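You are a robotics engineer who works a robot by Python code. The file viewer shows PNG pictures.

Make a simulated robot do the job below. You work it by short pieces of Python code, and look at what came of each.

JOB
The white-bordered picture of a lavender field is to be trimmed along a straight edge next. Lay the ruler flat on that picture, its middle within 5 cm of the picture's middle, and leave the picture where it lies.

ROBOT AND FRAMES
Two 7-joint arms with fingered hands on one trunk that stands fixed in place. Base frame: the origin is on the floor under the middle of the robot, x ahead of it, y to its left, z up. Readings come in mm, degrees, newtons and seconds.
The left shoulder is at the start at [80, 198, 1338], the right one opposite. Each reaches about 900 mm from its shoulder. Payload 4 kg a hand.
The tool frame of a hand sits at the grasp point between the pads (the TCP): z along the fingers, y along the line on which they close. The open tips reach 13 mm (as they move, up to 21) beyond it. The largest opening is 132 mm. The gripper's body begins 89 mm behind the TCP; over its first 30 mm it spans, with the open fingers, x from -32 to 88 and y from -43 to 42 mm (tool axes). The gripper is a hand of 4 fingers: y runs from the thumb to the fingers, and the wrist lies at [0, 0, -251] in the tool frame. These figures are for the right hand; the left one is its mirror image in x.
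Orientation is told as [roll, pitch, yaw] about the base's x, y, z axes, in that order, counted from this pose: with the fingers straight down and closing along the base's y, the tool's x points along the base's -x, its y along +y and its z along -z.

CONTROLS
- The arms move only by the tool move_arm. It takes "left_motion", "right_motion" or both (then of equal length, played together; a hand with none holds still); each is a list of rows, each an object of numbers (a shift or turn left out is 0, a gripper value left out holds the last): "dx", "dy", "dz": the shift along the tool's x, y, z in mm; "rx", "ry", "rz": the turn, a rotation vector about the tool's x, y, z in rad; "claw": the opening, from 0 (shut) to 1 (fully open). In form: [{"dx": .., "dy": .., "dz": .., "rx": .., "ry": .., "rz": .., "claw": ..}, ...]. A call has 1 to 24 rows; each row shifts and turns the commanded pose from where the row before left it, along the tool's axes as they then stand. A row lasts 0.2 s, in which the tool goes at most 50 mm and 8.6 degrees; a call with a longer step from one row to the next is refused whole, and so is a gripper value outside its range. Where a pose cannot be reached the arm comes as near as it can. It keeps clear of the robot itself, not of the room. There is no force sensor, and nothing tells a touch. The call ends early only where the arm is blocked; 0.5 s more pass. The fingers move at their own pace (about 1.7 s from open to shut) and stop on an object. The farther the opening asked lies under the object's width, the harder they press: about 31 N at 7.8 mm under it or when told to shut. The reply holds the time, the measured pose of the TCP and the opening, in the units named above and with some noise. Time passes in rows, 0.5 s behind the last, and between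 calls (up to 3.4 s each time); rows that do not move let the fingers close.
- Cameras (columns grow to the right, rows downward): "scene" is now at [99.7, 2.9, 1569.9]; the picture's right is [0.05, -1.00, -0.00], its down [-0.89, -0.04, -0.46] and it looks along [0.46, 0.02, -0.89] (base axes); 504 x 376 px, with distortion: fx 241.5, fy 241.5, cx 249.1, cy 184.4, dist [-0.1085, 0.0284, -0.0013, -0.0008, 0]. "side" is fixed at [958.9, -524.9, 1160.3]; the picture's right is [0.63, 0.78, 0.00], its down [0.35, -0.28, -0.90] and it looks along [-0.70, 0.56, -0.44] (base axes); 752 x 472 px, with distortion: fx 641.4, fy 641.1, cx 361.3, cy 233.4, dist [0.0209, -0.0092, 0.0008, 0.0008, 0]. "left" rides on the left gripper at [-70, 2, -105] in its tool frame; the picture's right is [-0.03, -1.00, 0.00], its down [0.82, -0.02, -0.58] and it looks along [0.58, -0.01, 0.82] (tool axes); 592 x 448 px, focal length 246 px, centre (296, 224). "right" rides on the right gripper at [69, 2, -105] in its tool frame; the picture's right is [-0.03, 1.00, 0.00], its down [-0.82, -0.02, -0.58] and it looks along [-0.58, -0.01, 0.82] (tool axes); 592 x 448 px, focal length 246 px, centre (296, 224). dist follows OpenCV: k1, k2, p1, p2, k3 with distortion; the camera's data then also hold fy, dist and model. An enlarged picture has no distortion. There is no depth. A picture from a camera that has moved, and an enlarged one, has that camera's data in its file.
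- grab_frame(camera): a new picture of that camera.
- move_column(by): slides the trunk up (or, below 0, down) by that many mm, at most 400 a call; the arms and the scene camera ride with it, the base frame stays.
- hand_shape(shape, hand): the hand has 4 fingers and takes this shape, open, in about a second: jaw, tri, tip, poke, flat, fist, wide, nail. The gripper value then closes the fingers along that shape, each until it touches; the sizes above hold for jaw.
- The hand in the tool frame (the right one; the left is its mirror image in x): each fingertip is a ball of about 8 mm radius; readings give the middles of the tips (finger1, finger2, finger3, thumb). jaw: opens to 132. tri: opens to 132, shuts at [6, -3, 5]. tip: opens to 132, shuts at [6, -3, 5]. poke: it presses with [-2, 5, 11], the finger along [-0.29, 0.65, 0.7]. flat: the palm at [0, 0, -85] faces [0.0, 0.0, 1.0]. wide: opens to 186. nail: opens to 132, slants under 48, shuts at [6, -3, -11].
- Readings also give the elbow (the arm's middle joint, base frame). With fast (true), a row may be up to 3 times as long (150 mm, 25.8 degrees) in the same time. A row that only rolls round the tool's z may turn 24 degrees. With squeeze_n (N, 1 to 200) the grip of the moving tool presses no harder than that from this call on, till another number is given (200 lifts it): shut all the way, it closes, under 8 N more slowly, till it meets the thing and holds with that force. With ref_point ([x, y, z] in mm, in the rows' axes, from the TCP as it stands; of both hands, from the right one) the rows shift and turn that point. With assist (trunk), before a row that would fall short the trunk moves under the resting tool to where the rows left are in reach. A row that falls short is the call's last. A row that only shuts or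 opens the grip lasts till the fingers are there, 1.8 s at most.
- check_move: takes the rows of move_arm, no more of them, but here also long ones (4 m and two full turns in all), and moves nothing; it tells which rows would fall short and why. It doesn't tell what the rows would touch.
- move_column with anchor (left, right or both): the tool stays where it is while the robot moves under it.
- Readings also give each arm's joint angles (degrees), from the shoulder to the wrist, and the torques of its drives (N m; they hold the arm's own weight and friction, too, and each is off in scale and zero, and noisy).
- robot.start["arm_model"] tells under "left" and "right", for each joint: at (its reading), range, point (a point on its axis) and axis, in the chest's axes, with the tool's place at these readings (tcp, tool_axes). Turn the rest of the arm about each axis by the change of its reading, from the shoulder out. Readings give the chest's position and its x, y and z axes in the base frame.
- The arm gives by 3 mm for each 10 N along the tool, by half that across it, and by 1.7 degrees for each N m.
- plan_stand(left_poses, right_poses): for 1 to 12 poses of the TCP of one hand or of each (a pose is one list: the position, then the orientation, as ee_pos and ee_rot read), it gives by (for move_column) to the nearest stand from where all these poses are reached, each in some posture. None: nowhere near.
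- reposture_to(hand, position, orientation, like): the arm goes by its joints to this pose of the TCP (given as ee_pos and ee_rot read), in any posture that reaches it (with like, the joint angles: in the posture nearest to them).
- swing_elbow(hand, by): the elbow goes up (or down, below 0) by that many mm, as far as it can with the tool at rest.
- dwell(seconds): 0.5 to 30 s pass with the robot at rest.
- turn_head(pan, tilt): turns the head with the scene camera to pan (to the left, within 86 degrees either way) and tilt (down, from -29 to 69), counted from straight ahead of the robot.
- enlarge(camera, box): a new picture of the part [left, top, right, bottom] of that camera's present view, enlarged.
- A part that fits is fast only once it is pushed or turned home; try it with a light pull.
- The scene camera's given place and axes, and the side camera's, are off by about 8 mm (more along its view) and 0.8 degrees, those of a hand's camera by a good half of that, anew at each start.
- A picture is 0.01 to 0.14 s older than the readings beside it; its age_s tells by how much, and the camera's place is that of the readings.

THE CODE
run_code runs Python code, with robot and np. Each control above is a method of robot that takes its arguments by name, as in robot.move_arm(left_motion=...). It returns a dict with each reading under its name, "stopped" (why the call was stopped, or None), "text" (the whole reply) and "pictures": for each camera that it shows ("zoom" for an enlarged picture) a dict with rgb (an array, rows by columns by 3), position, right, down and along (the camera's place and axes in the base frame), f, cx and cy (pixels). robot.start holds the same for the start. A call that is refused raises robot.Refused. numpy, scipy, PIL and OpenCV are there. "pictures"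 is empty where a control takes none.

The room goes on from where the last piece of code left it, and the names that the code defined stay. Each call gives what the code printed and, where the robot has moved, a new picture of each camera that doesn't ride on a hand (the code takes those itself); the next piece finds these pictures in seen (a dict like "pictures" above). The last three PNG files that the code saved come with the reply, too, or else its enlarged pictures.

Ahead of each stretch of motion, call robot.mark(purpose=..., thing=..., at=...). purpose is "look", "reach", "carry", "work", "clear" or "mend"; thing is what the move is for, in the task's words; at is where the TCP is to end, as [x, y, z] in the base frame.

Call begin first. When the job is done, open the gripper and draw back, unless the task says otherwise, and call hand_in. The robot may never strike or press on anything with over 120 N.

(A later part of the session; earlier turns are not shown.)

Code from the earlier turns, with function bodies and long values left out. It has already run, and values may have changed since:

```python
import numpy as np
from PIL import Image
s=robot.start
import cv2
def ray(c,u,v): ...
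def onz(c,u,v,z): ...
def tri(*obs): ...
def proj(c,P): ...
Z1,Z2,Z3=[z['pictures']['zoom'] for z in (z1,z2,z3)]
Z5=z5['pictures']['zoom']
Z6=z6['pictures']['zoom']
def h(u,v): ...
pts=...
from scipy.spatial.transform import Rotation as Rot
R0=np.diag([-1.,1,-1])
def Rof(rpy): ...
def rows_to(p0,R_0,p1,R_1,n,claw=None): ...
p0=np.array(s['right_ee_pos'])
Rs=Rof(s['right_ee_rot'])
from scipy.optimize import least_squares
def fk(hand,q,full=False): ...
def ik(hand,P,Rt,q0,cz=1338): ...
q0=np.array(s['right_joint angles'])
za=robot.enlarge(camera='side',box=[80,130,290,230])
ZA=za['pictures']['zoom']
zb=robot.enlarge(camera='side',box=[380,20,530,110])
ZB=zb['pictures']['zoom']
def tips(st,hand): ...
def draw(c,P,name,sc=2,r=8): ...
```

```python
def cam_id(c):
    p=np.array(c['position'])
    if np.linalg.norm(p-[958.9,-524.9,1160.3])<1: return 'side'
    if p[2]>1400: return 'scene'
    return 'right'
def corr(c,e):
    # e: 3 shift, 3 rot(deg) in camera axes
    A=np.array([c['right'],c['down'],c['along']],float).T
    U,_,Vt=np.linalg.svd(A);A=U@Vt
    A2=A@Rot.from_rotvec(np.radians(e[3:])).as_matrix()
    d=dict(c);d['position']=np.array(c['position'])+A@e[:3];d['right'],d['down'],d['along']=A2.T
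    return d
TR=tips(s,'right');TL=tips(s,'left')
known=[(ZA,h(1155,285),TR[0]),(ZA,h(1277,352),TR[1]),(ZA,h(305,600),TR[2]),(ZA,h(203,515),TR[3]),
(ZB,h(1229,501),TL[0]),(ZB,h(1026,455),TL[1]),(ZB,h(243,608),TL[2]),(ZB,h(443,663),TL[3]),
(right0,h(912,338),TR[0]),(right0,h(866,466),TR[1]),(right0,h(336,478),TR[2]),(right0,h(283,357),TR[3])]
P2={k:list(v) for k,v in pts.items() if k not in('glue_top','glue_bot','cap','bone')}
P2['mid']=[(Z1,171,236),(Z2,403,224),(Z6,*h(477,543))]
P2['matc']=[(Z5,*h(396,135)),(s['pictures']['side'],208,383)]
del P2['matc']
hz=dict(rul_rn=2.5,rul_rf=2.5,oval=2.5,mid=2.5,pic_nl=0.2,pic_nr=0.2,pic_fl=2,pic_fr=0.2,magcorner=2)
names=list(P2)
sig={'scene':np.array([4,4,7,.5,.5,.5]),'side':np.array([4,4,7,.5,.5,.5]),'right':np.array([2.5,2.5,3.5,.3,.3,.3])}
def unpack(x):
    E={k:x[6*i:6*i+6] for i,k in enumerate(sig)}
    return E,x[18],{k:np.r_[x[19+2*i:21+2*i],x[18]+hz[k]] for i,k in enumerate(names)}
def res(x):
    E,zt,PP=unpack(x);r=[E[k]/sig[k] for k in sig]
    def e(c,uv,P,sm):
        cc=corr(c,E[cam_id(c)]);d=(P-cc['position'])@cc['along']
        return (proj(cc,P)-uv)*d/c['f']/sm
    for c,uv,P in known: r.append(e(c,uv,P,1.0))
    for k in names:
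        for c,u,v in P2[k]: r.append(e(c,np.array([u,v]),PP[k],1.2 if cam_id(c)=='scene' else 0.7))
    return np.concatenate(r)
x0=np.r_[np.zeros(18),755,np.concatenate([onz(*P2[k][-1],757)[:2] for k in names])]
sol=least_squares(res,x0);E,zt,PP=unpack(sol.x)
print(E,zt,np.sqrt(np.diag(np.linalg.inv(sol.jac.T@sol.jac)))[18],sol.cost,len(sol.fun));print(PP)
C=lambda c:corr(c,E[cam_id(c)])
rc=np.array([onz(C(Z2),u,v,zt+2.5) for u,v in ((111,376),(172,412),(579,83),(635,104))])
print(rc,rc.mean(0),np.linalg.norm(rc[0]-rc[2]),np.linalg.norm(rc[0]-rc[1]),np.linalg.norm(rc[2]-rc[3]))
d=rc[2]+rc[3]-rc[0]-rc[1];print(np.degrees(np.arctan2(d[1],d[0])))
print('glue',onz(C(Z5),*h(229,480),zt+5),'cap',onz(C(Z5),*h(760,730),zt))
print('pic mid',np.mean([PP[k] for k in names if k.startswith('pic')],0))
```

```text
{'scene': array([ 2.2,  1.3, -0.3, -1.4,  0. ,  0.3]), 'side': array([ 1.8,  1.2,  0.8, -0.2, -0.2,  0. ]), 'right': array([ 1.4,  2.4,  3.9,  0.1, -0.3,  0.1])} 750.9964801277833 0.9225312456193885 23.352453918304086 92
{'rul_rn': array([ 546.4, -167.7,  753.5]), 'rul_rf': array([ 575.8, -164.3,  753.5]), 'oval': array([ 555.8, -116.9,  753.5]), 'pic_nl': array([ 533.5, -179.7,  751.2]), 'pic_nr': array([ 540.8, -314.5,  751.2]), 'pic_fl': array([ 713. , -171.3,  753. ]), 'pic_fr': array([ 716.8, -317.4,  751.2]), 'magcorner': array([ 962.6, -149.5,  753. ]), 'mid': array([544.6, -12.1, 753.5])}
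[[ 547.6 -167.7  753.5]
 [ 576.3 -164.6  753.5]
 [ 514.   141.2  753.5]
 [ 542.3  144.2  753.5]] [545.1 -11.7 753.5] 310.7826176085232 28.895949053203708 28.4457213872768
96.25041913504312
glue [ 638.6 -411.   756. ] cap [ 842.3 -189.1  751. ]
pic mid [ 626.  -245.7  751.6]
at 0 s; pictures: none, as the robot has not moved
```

```python
cmd={'p':np.array(s['right_ee_pos'],float),'R':Rof([0,0,0])}
def mkrows(poses,claws=None):
    p,R=cmd['p'].copy(),cmd['R'].copy();rows=[]
    for i,(p1,R1) in enumerate(poses):
        d=R.T@(np.array(p1)-p);rv=Rot.from_matrix(R.T@R1).as_rotvec()
        r=dict(dx=d[0],dy=d[1],dz=d[2],rx=rv[0],ry=rv[1],rz=rv[2])
        if claws is not None and claws[i] is not None: r['claw']=claws[i]
        rows.append({k:float(v) for k,v in r.items()});p,R=np.array(p1,float),R1
    return rows
def show(r):
    print('t',r['time'],'stopped',r['stopped'],'pos',r['right_ee_pos'],'rot',r['right_ee_rot'],'open',r['right_opening'],'cmd',cmd['p'])
    print(' tips',r['right_fingertips'],'\n tq',r['right_joint torques'],'q',r['right_joint angles'],'chest',r['chest position'])
def go(poses,claws=None,**kw):
    global last
    rows=mkrows(poses,claws)
    last=robot.move_arm(right_motion=rows,**kw)
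    cmd['p'],cmd['R']=np.array(poses[-1][0],float),poses[-1][1]
    show(last);return last
def prof(n,k=3):
    w=np.ones(n)
    for i in range(k): w[i]=w[-1-i]=(i+1)/(k+1)
    return np.cumsum(w)/w.sum()
YAW=96.3;RM=np.array([545.,-12.,751.])
Rg=Rof([0,0,YAW])
hover=RM-Rg@np.array([6,-3,0.]);hover[2]=805
u=prof(15,2);a=cmd['p'].copy()
poses=[(np.r_[(a+(hover-a)*t)[:2],a[2]+(hover[2]-a[2])*t**1.6],Rof([0,0,YAW*t])) for t in u]
claws=[40/132]*15
print(robot.check_move(right_motion=mkrows(poses,claws))['text'])
robot.mark(purpose='reach',thing='ruler',at=[float(hover[0]),float(hover[1]),760.])
r=robot.hand_shape(shape='nail',hand='right');show(r)
r=go(poses,claws)
G1=robot.grab_frame(camera='right')['pictures']['right'];S1=r
draw(C(G1),tips(r,'right'),'a.png')
ZC=robot.enlarge(camera='side',box=[400,190,560,330])['pictures']['zoom']
draw(C(ZC),tips(r,'right'),'b.png')
```

```text
every row is in reach
right fingertips at the last pose, as now bent (base frame): [[469.0, -32.0, 800.0], [465.0, 3.0, 800.0], [612.0, 20.0, 800.0], [616.0, -16.0, 800.0]]
t 0.9 stopped None pos [366.6, -276.4, 923.8] rot [-0.1, 0.1, 0.0] open 132.1 cmd [ 366.6 -276.3  923.4]
 tips [[17.6, 74.3, 4.9], [-18.0, 74.0, 5.0], [-17.5, -73.3, 5.0], [18.3, -74.2, 4.9]] 
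 tq [-0.15, 4.28, 9.39, 5.8, -0.03, 0.09, -0.06] q [15.5, -39.8, 68.3, 86.5, 114.7, 154.1, 9.3] chest [2.6, -0.9, 1338.0]
t 4.4 stopped None pos [539.0, -6.4, 805.4] rot [0.3, -0.1, 96.4] open 39.5 cmd [541.4  -6.4 805. ]
 tips [[17.5, 27.9, -11.4], [-17.7, 27.7, -11.2], [-18.2, -28.5, -11.8], [18.3, -28.1, -11.7]] 
 tq [-0.08, 14.23, 11.45, 6.14, -0.14, -0.01, 0.04] q [-22.5, 14.7, 32.6, 43.2, 144.4, 110.5, -19.6] chest [1.8, 1.0, 1341.4]
at 4 s; pictures: scene, side, a.png, b.png
```

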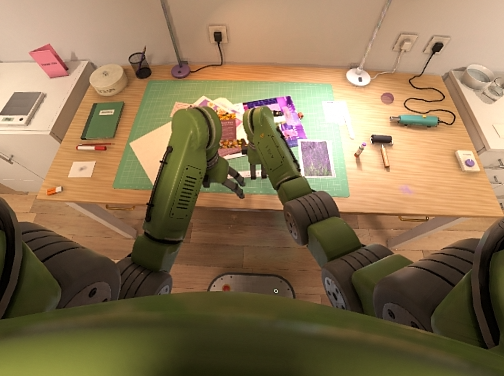

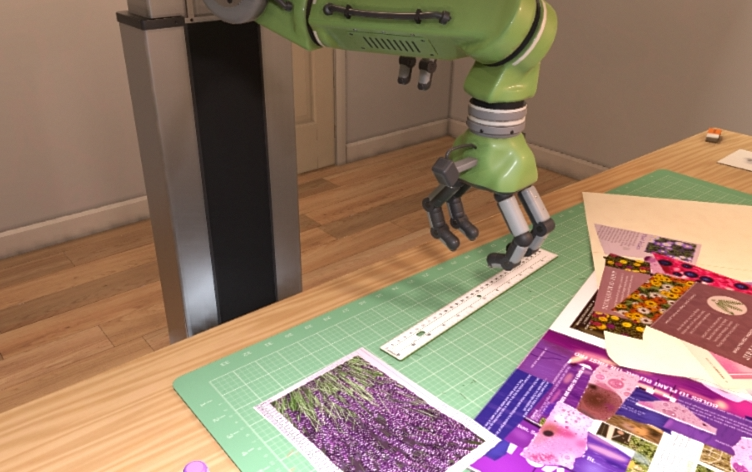

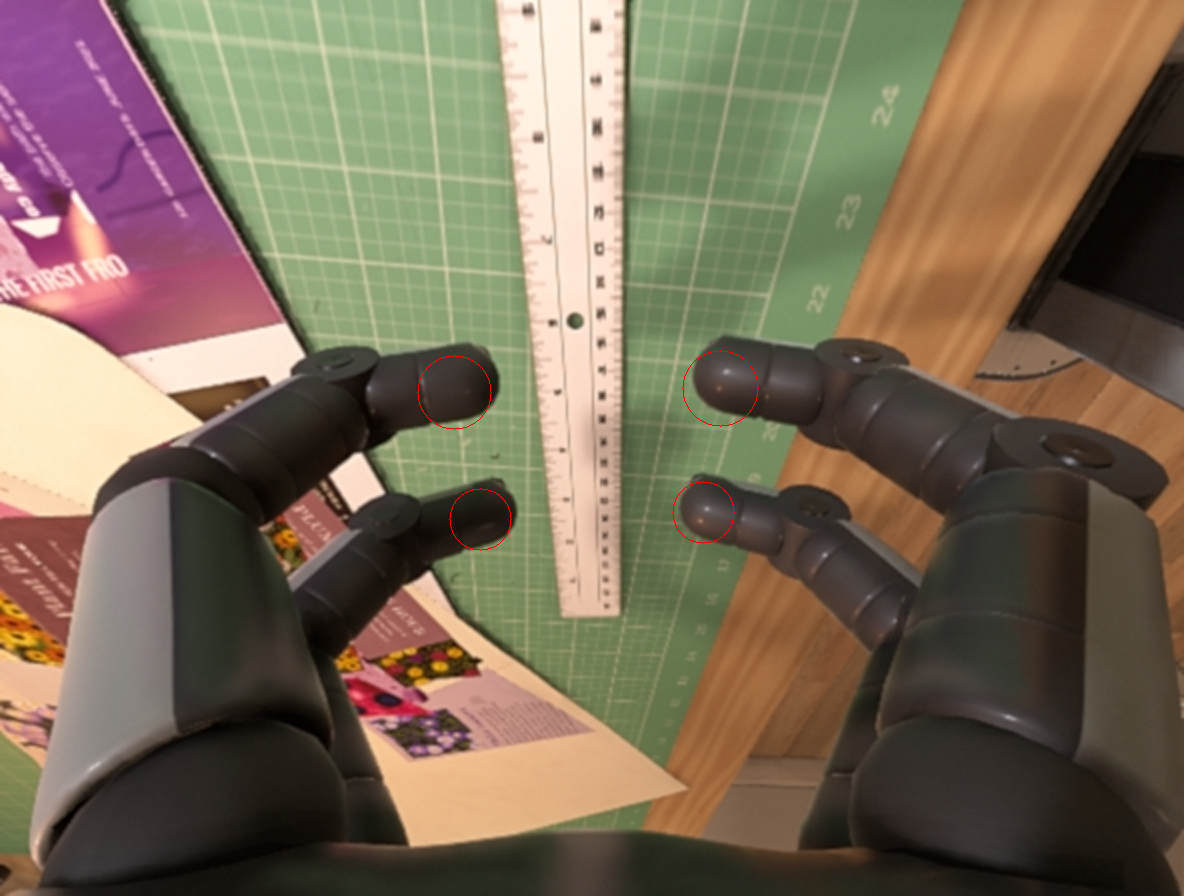

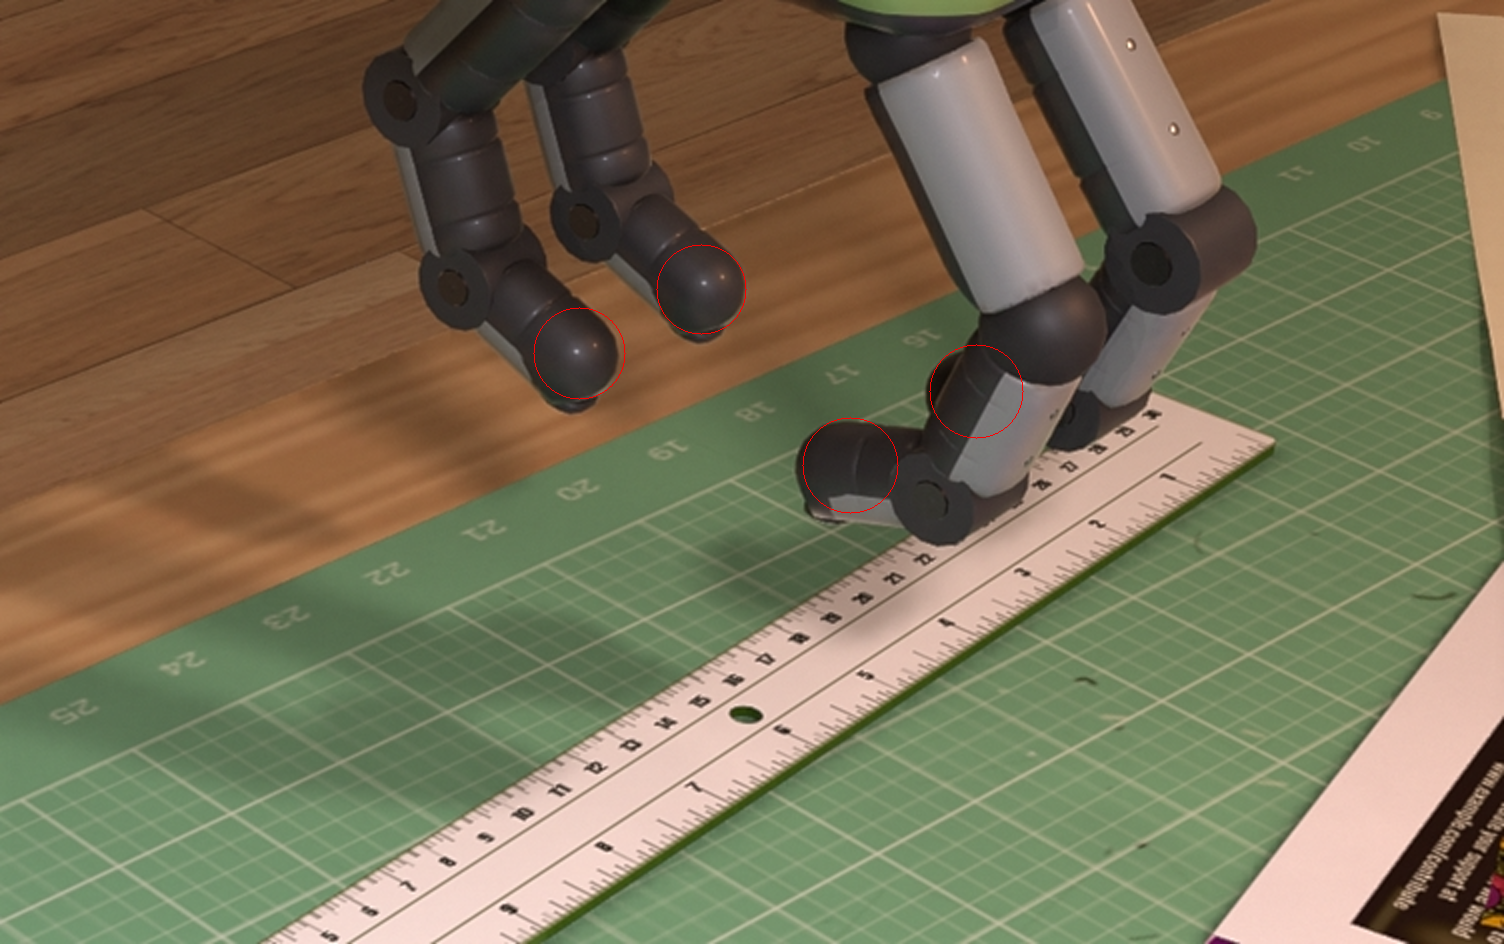

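```python
g=robot.grab_frame(camera='right');G1b=g['pictures']['right'];print({k:g.get(k) for k in ('right_ee_pos','right_ee_rot','time')},G1b['position'],G1['position'])
T1=tips(S1,'right')
known+= [(ZC,h(573,354),T1[0]),(ZC,h(700,286),T1[1]),(ZC,h(842,468),T1[3]),
(G1,h(728,377),T1[0]),(G1,h(708,505),T1[1]),(G1,h(486,513),T1[2]),(G1,h(462,383),T1[3])]
P2['mid']+= [(ZC,*h(746,714)),(G1,*h(575,321))]
P2['rul_lf']=[(Z2,635,104),(ZC,*h(1276,439)),(G1,*h(562,616))];P2['rul_ln']=[(Z2,579,83),(G1,*h(620,615))]
hz.update(rul_lf=2.5,rul_ln=2.5);names=list(P2)
x0=np.r_[sol.x[:19],np.concatenate([onz(*P2[k][-1],753)[:2] for k in names])]
sol=least_squares(res,x0);E,zt,PP=unpack(sol.x)
print(E,zt,sol.cost,len(sol.fun));print(PP)
for u,v in ((575,321),(497,5),(627,5),(533,330),(622,330),(562,616),(620,615)):
    P=onz(C(G1),*h(u,v),zt+2.5);print(P,Rof(S1['right_ee_rot']).T@(P-S1['right_ee_pos']))
ZD=robot.enlarge(camera='right',box=[190,110,400,290])['pictures']['zoom']
```

```text
{'right_ee_pos': None, 'right_ee_rot': None, 'time': None} [545.8 -78.  910.6] [545.8 -78.  910.6]
{'scene': array([ 2.6,  1.4,  0.4, -1.3,  0. ,  0.3]), 'side': array([ 4.3,  2. , -0.1, -0.2, -0.4,  0.1]), 'right': array([ 0.5,  3.4,  3.8,  0.1, -0.2,  0.2])} 751.5669604237638 32.77679019719273 120
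{'rul_rn': array([ 547.6, -168.5,  754.1]), 'rul_rf': array([ 577.1, -165.1,  754.1]), 'oval': array([ 557. , -117.7,  754.1]), 'pic_nl': array([ 534.7, -180.5,  751.8]), 'pic_nr': array([ 542. , -315.3,  751.8]), 'pic_fl': array([ 714.3, -172.1,  753.6]), 'pic_fr': array([ 718.1, -318.3,  751.8]), 'magcorner': array([ 964.4, -150.4,  753.6]), 'mid': array([545.7, -13.4, 754.1]), 'rul_lf': array([543.1, 142.4, 754.1]), 'rul_ln': array([514.2, 139.5, 754.1])}
[545.7 -13.8 754.1] [ 8.2 -6.1 51.3]
[568.6 -89.5 754.1] [ 86.  -20.4  51.1]
[538.  -91.9 754.1] [85.  10.3 51.2]
[559.3  -9.7 754.1] [  5.6 -20.1  51.2]
[530.  -12.  754.1] [ 4.6  9.3 51.4]
[543.1 142.  754.1] [-146.9  -20.9   51.5]
[513.8 138.9 754.1] [-147.1    8.6   51.6]
at 4 s; pictures: 042_zoom.png
```

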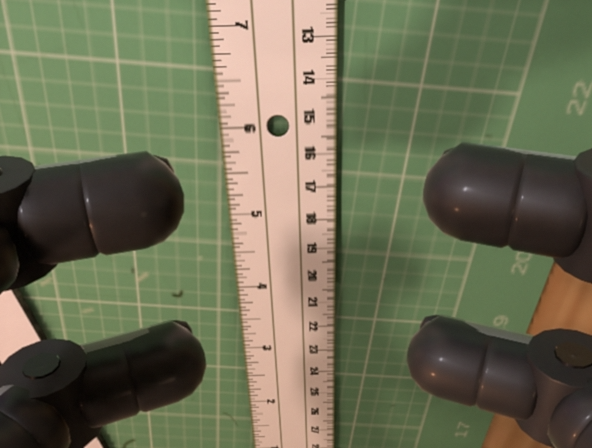

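```python
a=cmd['p'].copy();b=np.array([546.8,-13.0,755.0])
robot.mark(purpose='reach',thing='ruler',at=[545.3,-13.0,749.])
fr=[(0.35,0.2),(0.75,0.48),(1,0.74),(1,0.91),(1,1)]
poses=[(np.r_[a[:2]+(b-a)[:2]*t,a[2]+(b[2]-a[2])*w],Rg) for t,w in fr]
r=go(poses);S2=r
G2=robot.grab_frame(camera='right')['pictures']['right']
draw(C(G2),tips(r,'right'),'a.png')
ZE=robot.enlarge(camera='side',box=[420,245,545,330])['pictures']['zoom']
draw(C(ZE),tips(r,'right'),'b.png')
```

```text
t 6.6 stopped None pos [545.4, -13.8, 754.1] rot [0.0, 0.0, 96.4] open 39.5 cmd [546.8 -13.  755. ]
 tips [[17.5, 27.9, -11.4], [-17.7, 27.7, -11.2], [-18.2, -28.5, -11.8], [18.3, -28.1, -11.7]] 
 tq [-0.44, 14.8, 10.44, 5.53, -0.12, 0.13, 0.02] q [-21.6, 21.1, 22.4, 38.1, 150.1, 97.9, -14.6] chest [1.7, 0.9, 1341.4]
at 7 s; pictures: scene, side, a.png, b.png
```

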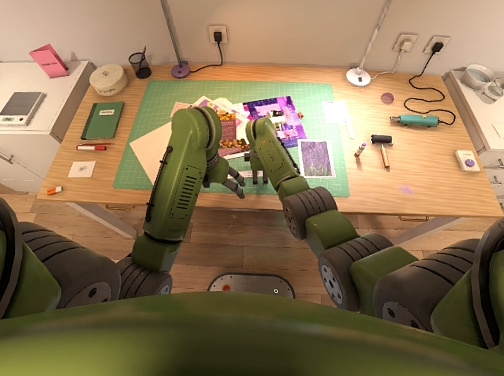

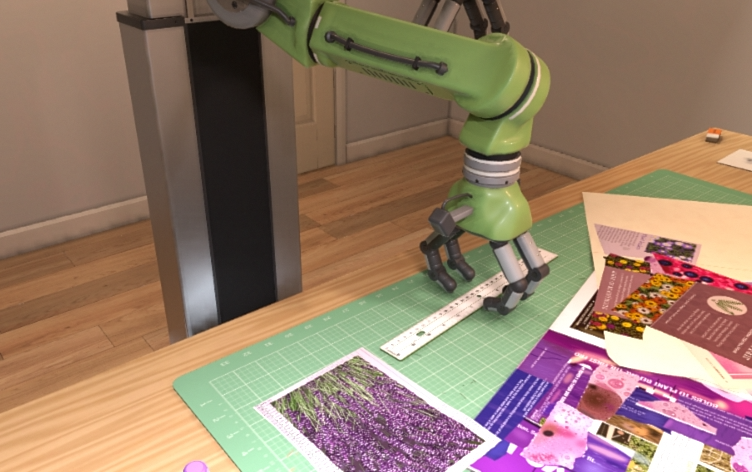

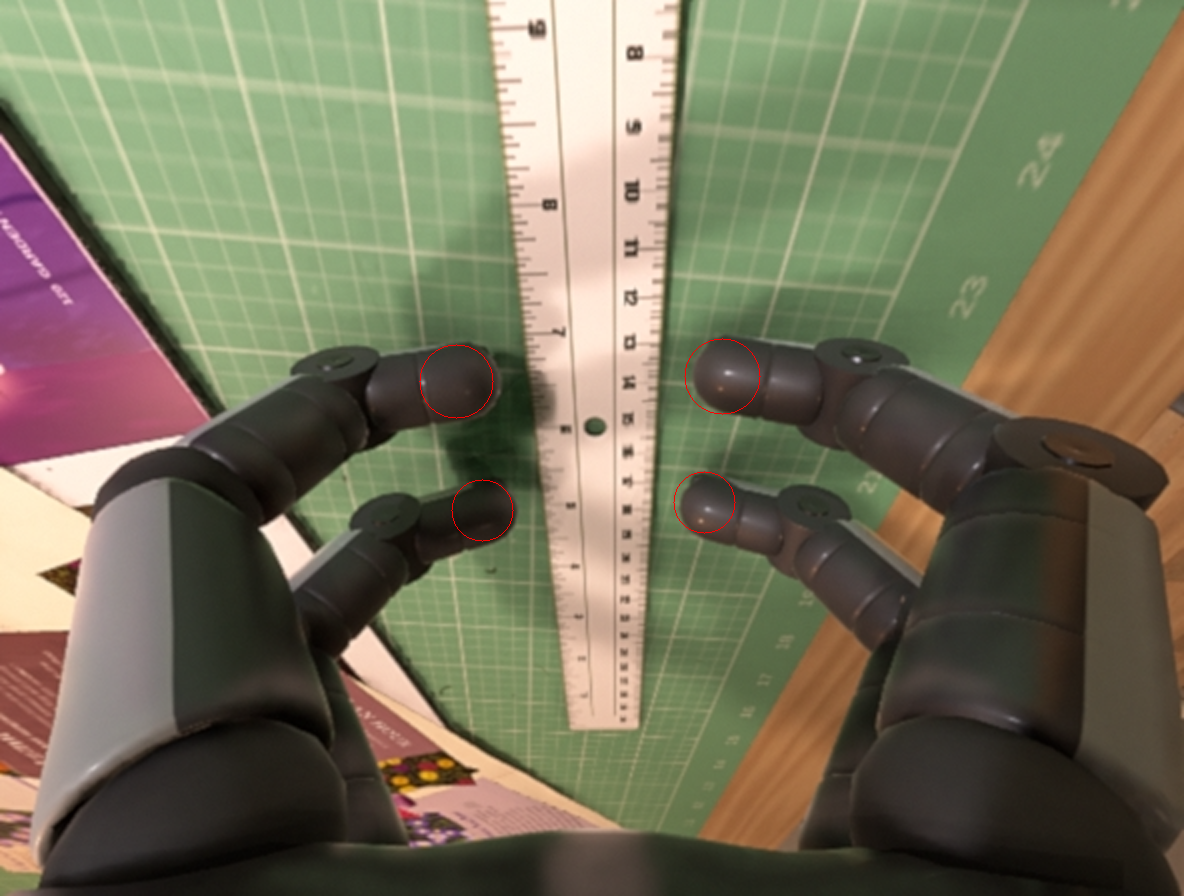

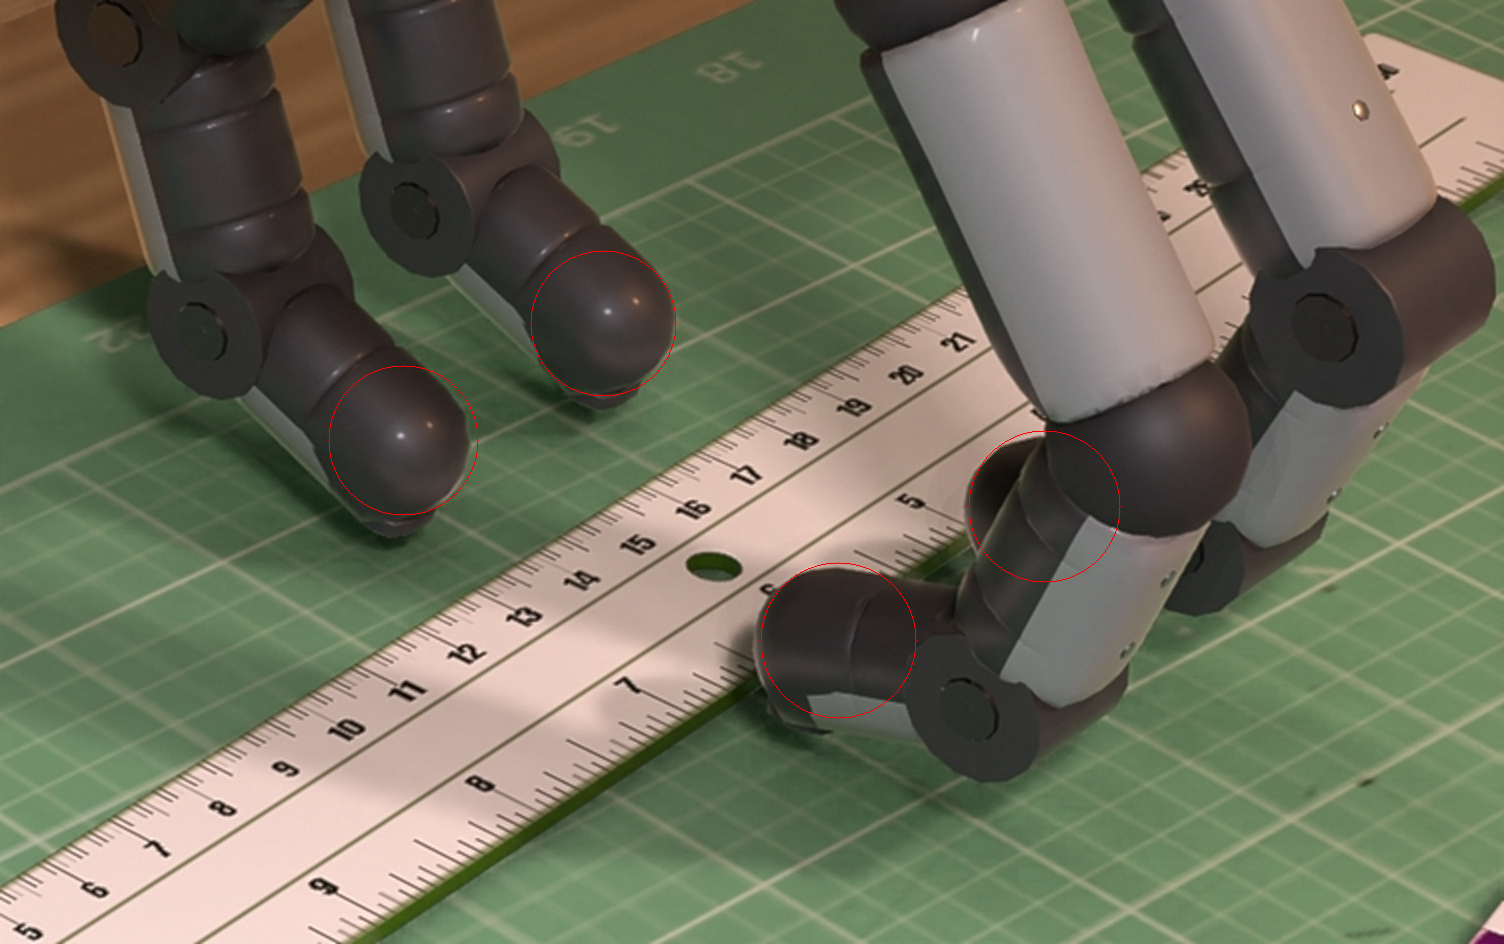

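```python
a=cmd['p'].copy()
r=go([(a-[0,0,3],Rg),(a-[0,0,5],Rg)]);S3=r
ZF=robot.enlarge(camera='side',box=[420,245,545,330])['pictures']['zoom']
draw(C(ZF),tips(r,'right'),'b.png')
```

```text
t 7.3 stopped None pos [545.0, -12.9, 750.0] rot [0.0, 0.0, 96.4] open 39.5 cmd [546.8 -13.  750. ]
 tips [[17.5, 27.9, -11.4], [-17.7, 27.7, -11.2], [-18.2, -28.5, -11.8], [18.3, -28.1, -11.7]] 
 tq [-0.12, 14.87, 10.93, 5.88, -0.02, 0.03, -0.01] q [-21.7, 21.9, 21.4, 37.5, 150.6, 96.7, -14.0] chest [1.8, 1.0, 1341.3]
at 7 s; pictures: scene, side, b.png
```

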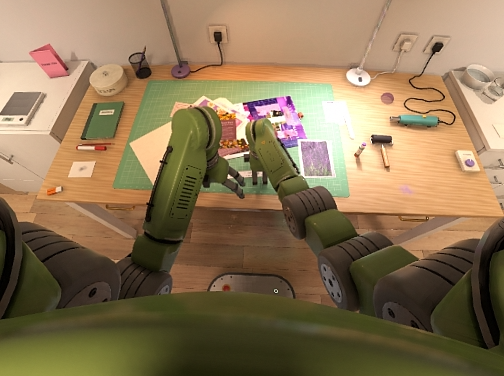

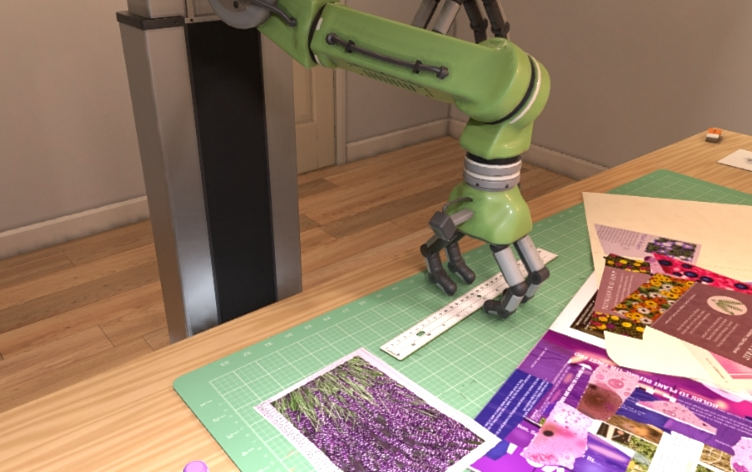

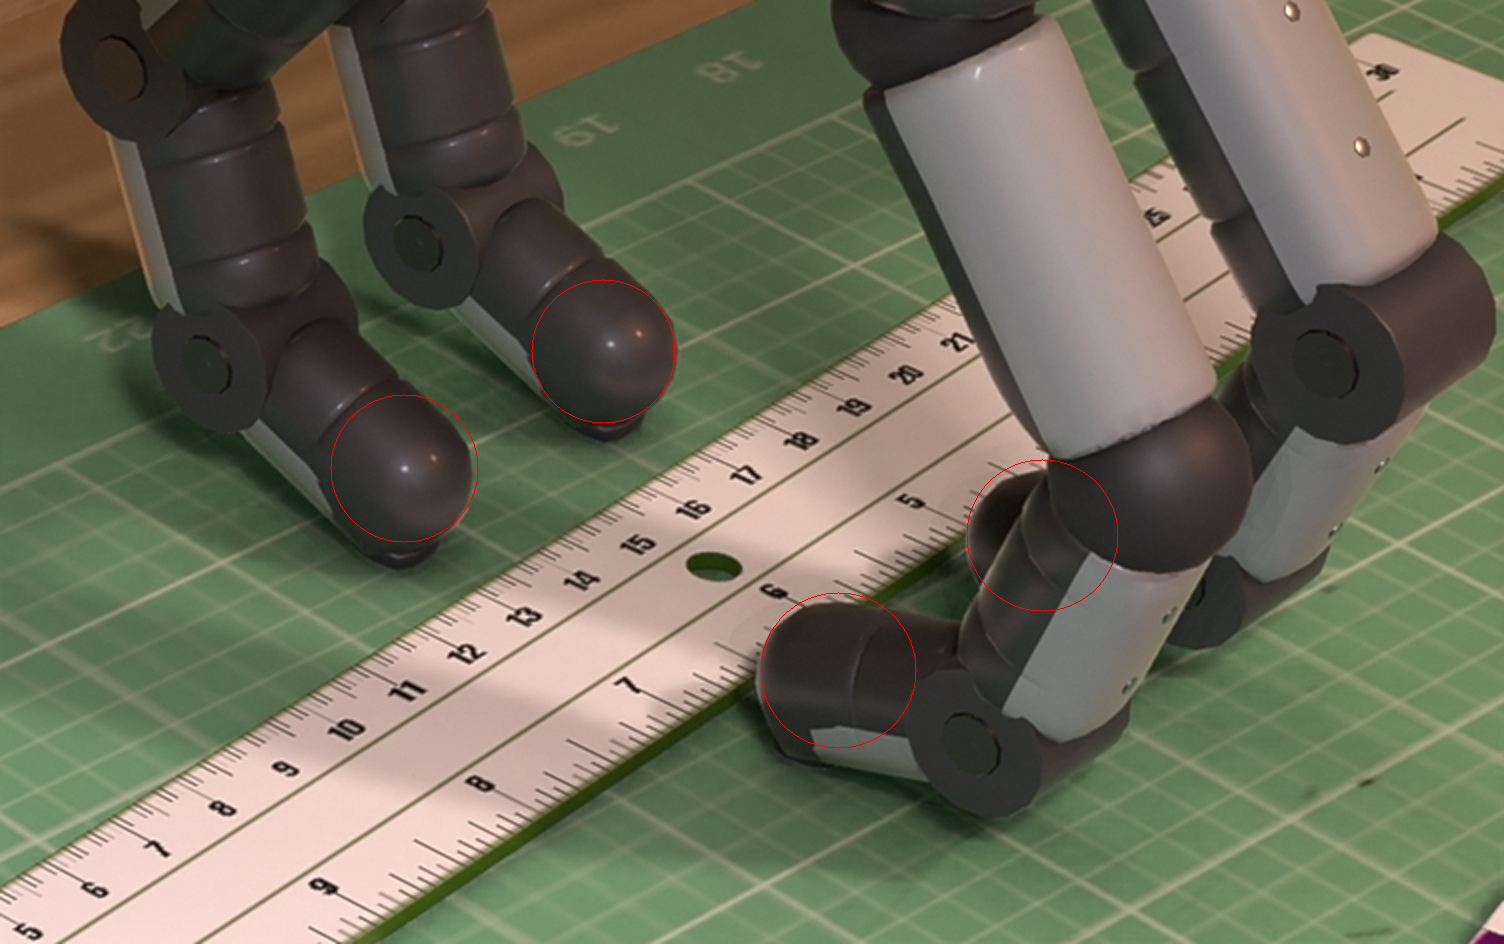

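```python
a=cmd['p'].copy()
r=go([(a-[0,0,2.5],Rg)]);S4=r
ZG=robot.enlarge(camera='side',box=[420,245,545,330])['pictures']['zoom']
draw(C(ZG),tips(r,'right'),'b.png')
```

```text
t 7.7 stopped None pos [545.5, -12.4, 749.2] rot [0.0, 0.0, 96.4] open 39.7 cmd [546.8 -13.  747.5]
 tips [[17.5, 27.9, -11.4], [-17.7, 27.7, -11.2], [-18.2, -28.5, -11.8], [18.3, -28.1, -11.7]] 
 tq [0.41, 13.58, 9.22, 4.8, -0.15, -0.16, 0.0] q [-21.6, 22.1, 21.0, 37.4, 150.8, 96.3, -13.9] chest [1.4, 1.0, 1341.4]
at 8 s; pictures: scene, side, b.png
```

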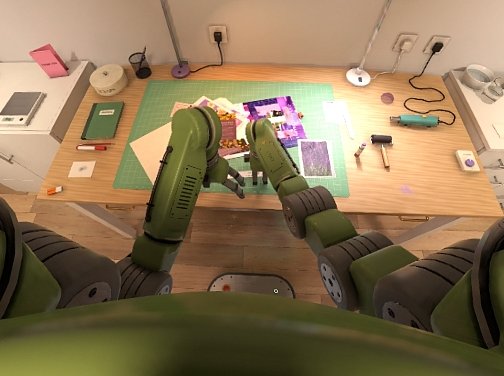

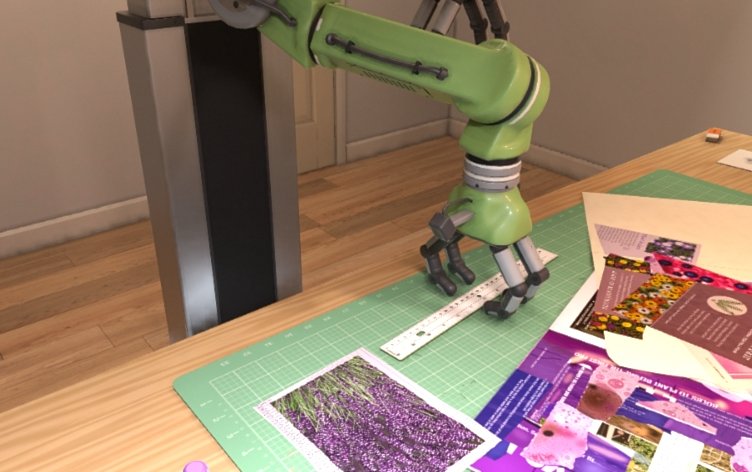

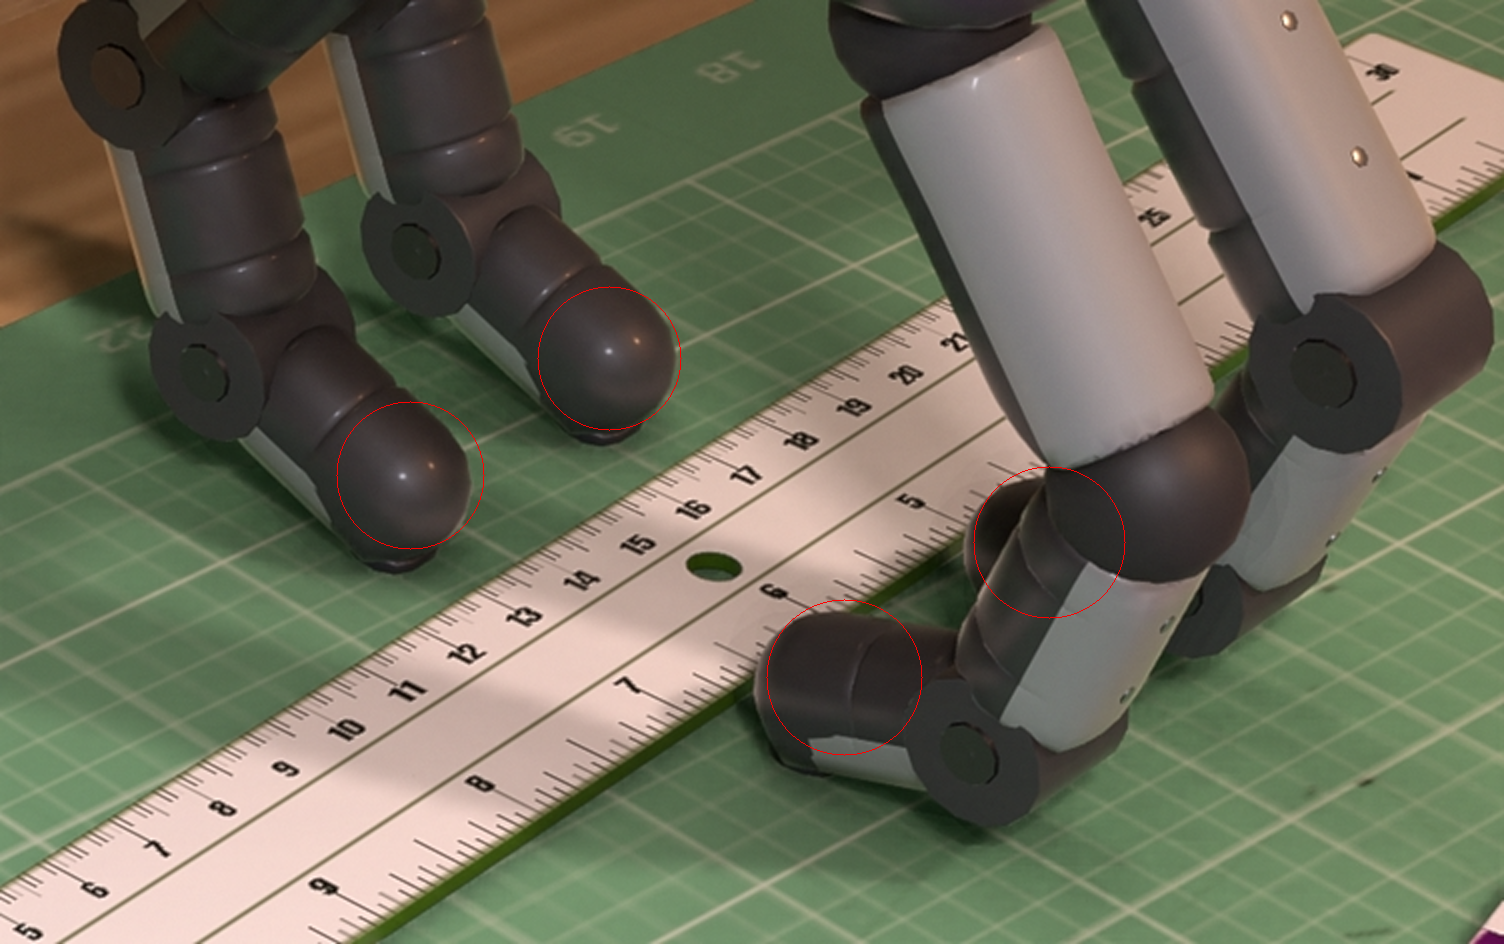

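```python
a=cmd['p'].copy()
r=go([(a,Rg)],[0.0],squeeze_n=5);S5=r
G3=robot.grab_frame(camera='right')['pictures']['right']
draw(C(G3),[],'a.png')
ZH=robot.enlarge(camera='side',box=[420,245,545,330])['pictures']['zoom']
draw(C(ZH),[],'b.png')
```

```text
t 8.6 stopped None pos [545.6, -12.7, 748.8] rot [0.0, 0.0, 96.2] open 27.2 cmd [546.8 -13.  747.5]
 tips [[18.1, 20.6, -10.6], [-18.6, 19.6, -11.0], [-17.7, -21.6, -10.6], [17.0, -21.6, -11.6]] 
 tq [-0.23, 12.82, 9.49, 5.09, -0.03, 0.18, -0.07] q [-21.6, 22.1, 21.0, 37.3, 150.8, 96.2, -13.9] chest [1.4, 1.0, 1341.4]
at 9 s; pictures: scene, side, a.png, b.png
```

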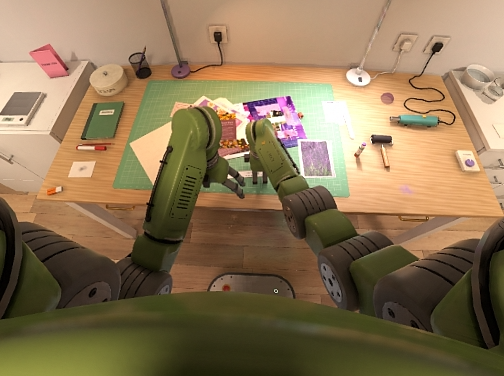

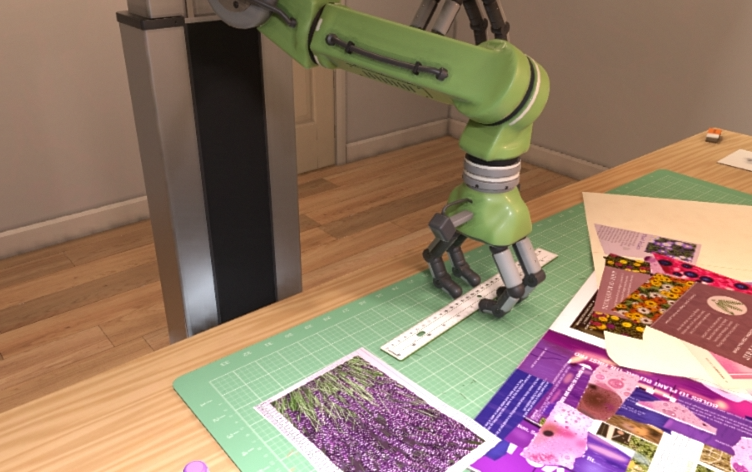

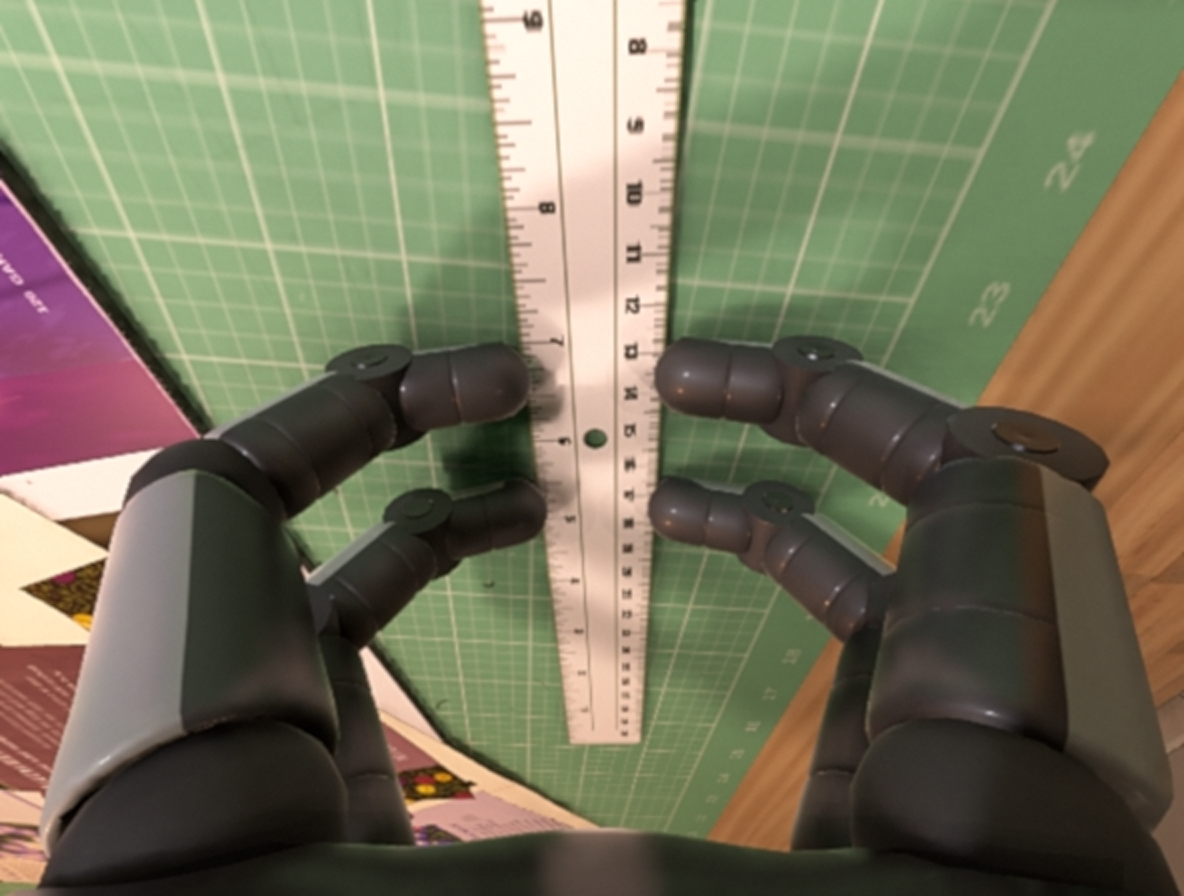

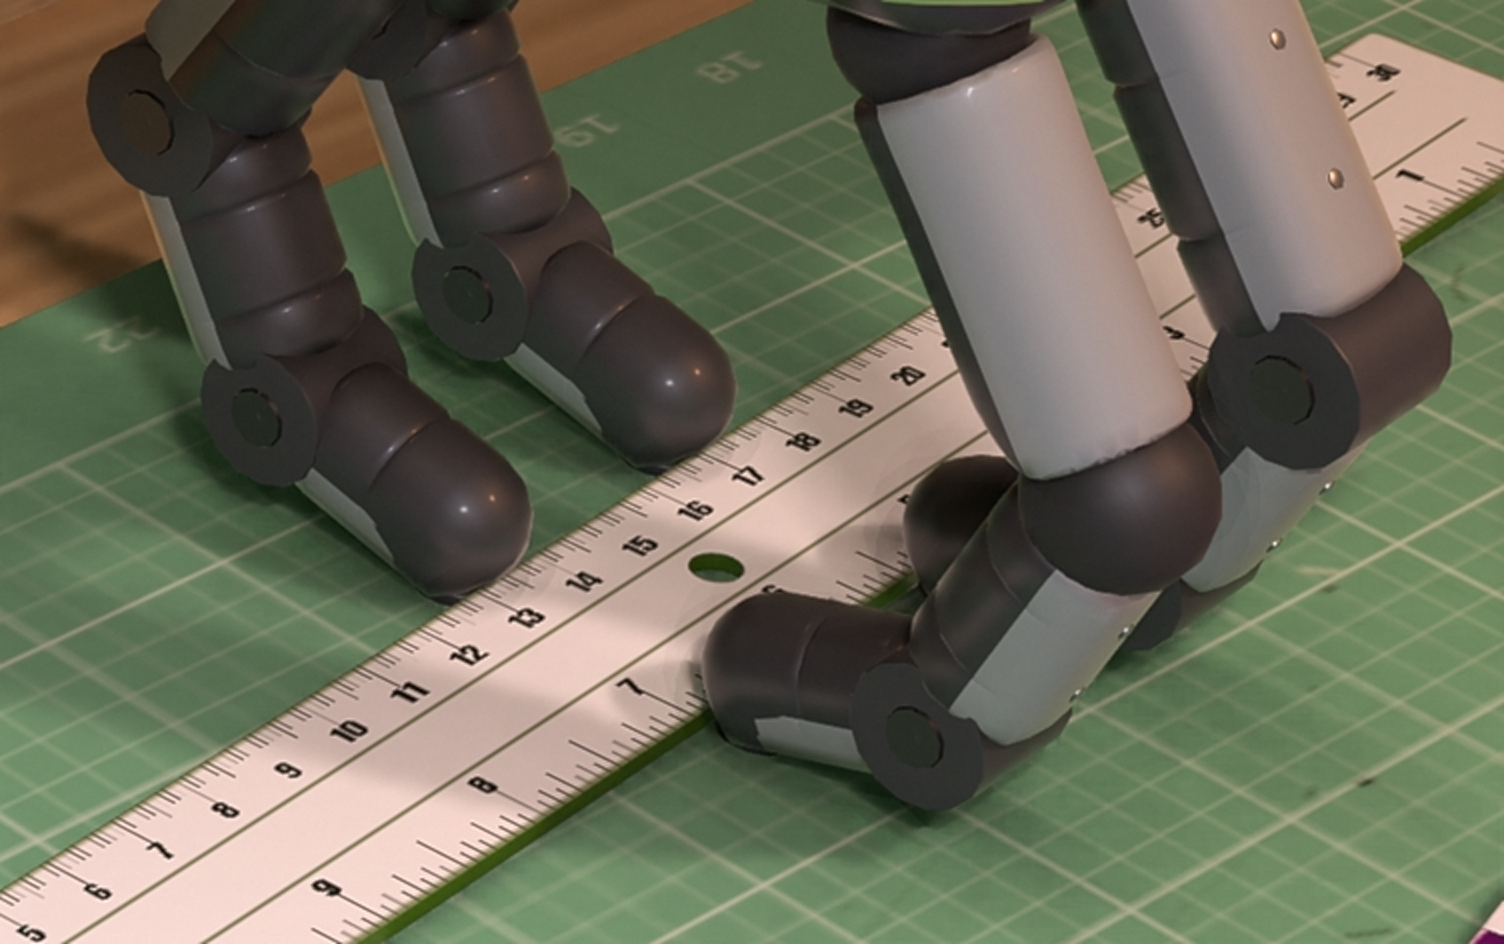

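```python
robot.mark(purpose='carry',thing='ruler',at=[628.,-250.,750.])
a=cmd['p'].copy()
r=go([(a+[0,0,z],Rg) for z in (5,13,21,29,37)]);S6=r
G4=robot.grab_frame(camera='right')['pictures']['right']
draw(C(G4),[],'a.png')
ZI=robot.enlarge(camera='side',box=[360,190,600,370])['pictures']['zoom']
draw(C(ZI),[],'b.png')
ZJ=robot.enlarge(camera='scene',box=[270,110,360,200])['pictures']['zoom']
draw(C(ZJ),[],'c.png')
```

```text
t 10.1 stopped None pos [544.7, -12.2, 784.6] rot [0.1, 0.0, 96.2] open 24.5 cmd [546.8 -13.  784.5]
 tips [[18.1, 20.6, -10.6], [-18.6, 19.6, -11.0], [-18.1, -20.0, -10.7], [17.0, -21.6, -11.6]] 
 tq [0.23, 14.98, 11.07, 5.7, 0.01, 0.02, -0.06] q [-21.7, 17.2, 28.2, 41.6, 146.8, 105.2, -17.8] chest [1.5, 0.8, 1341.4]
at 10 s; pictures: scene, side, a.png, b.png, c.png
```

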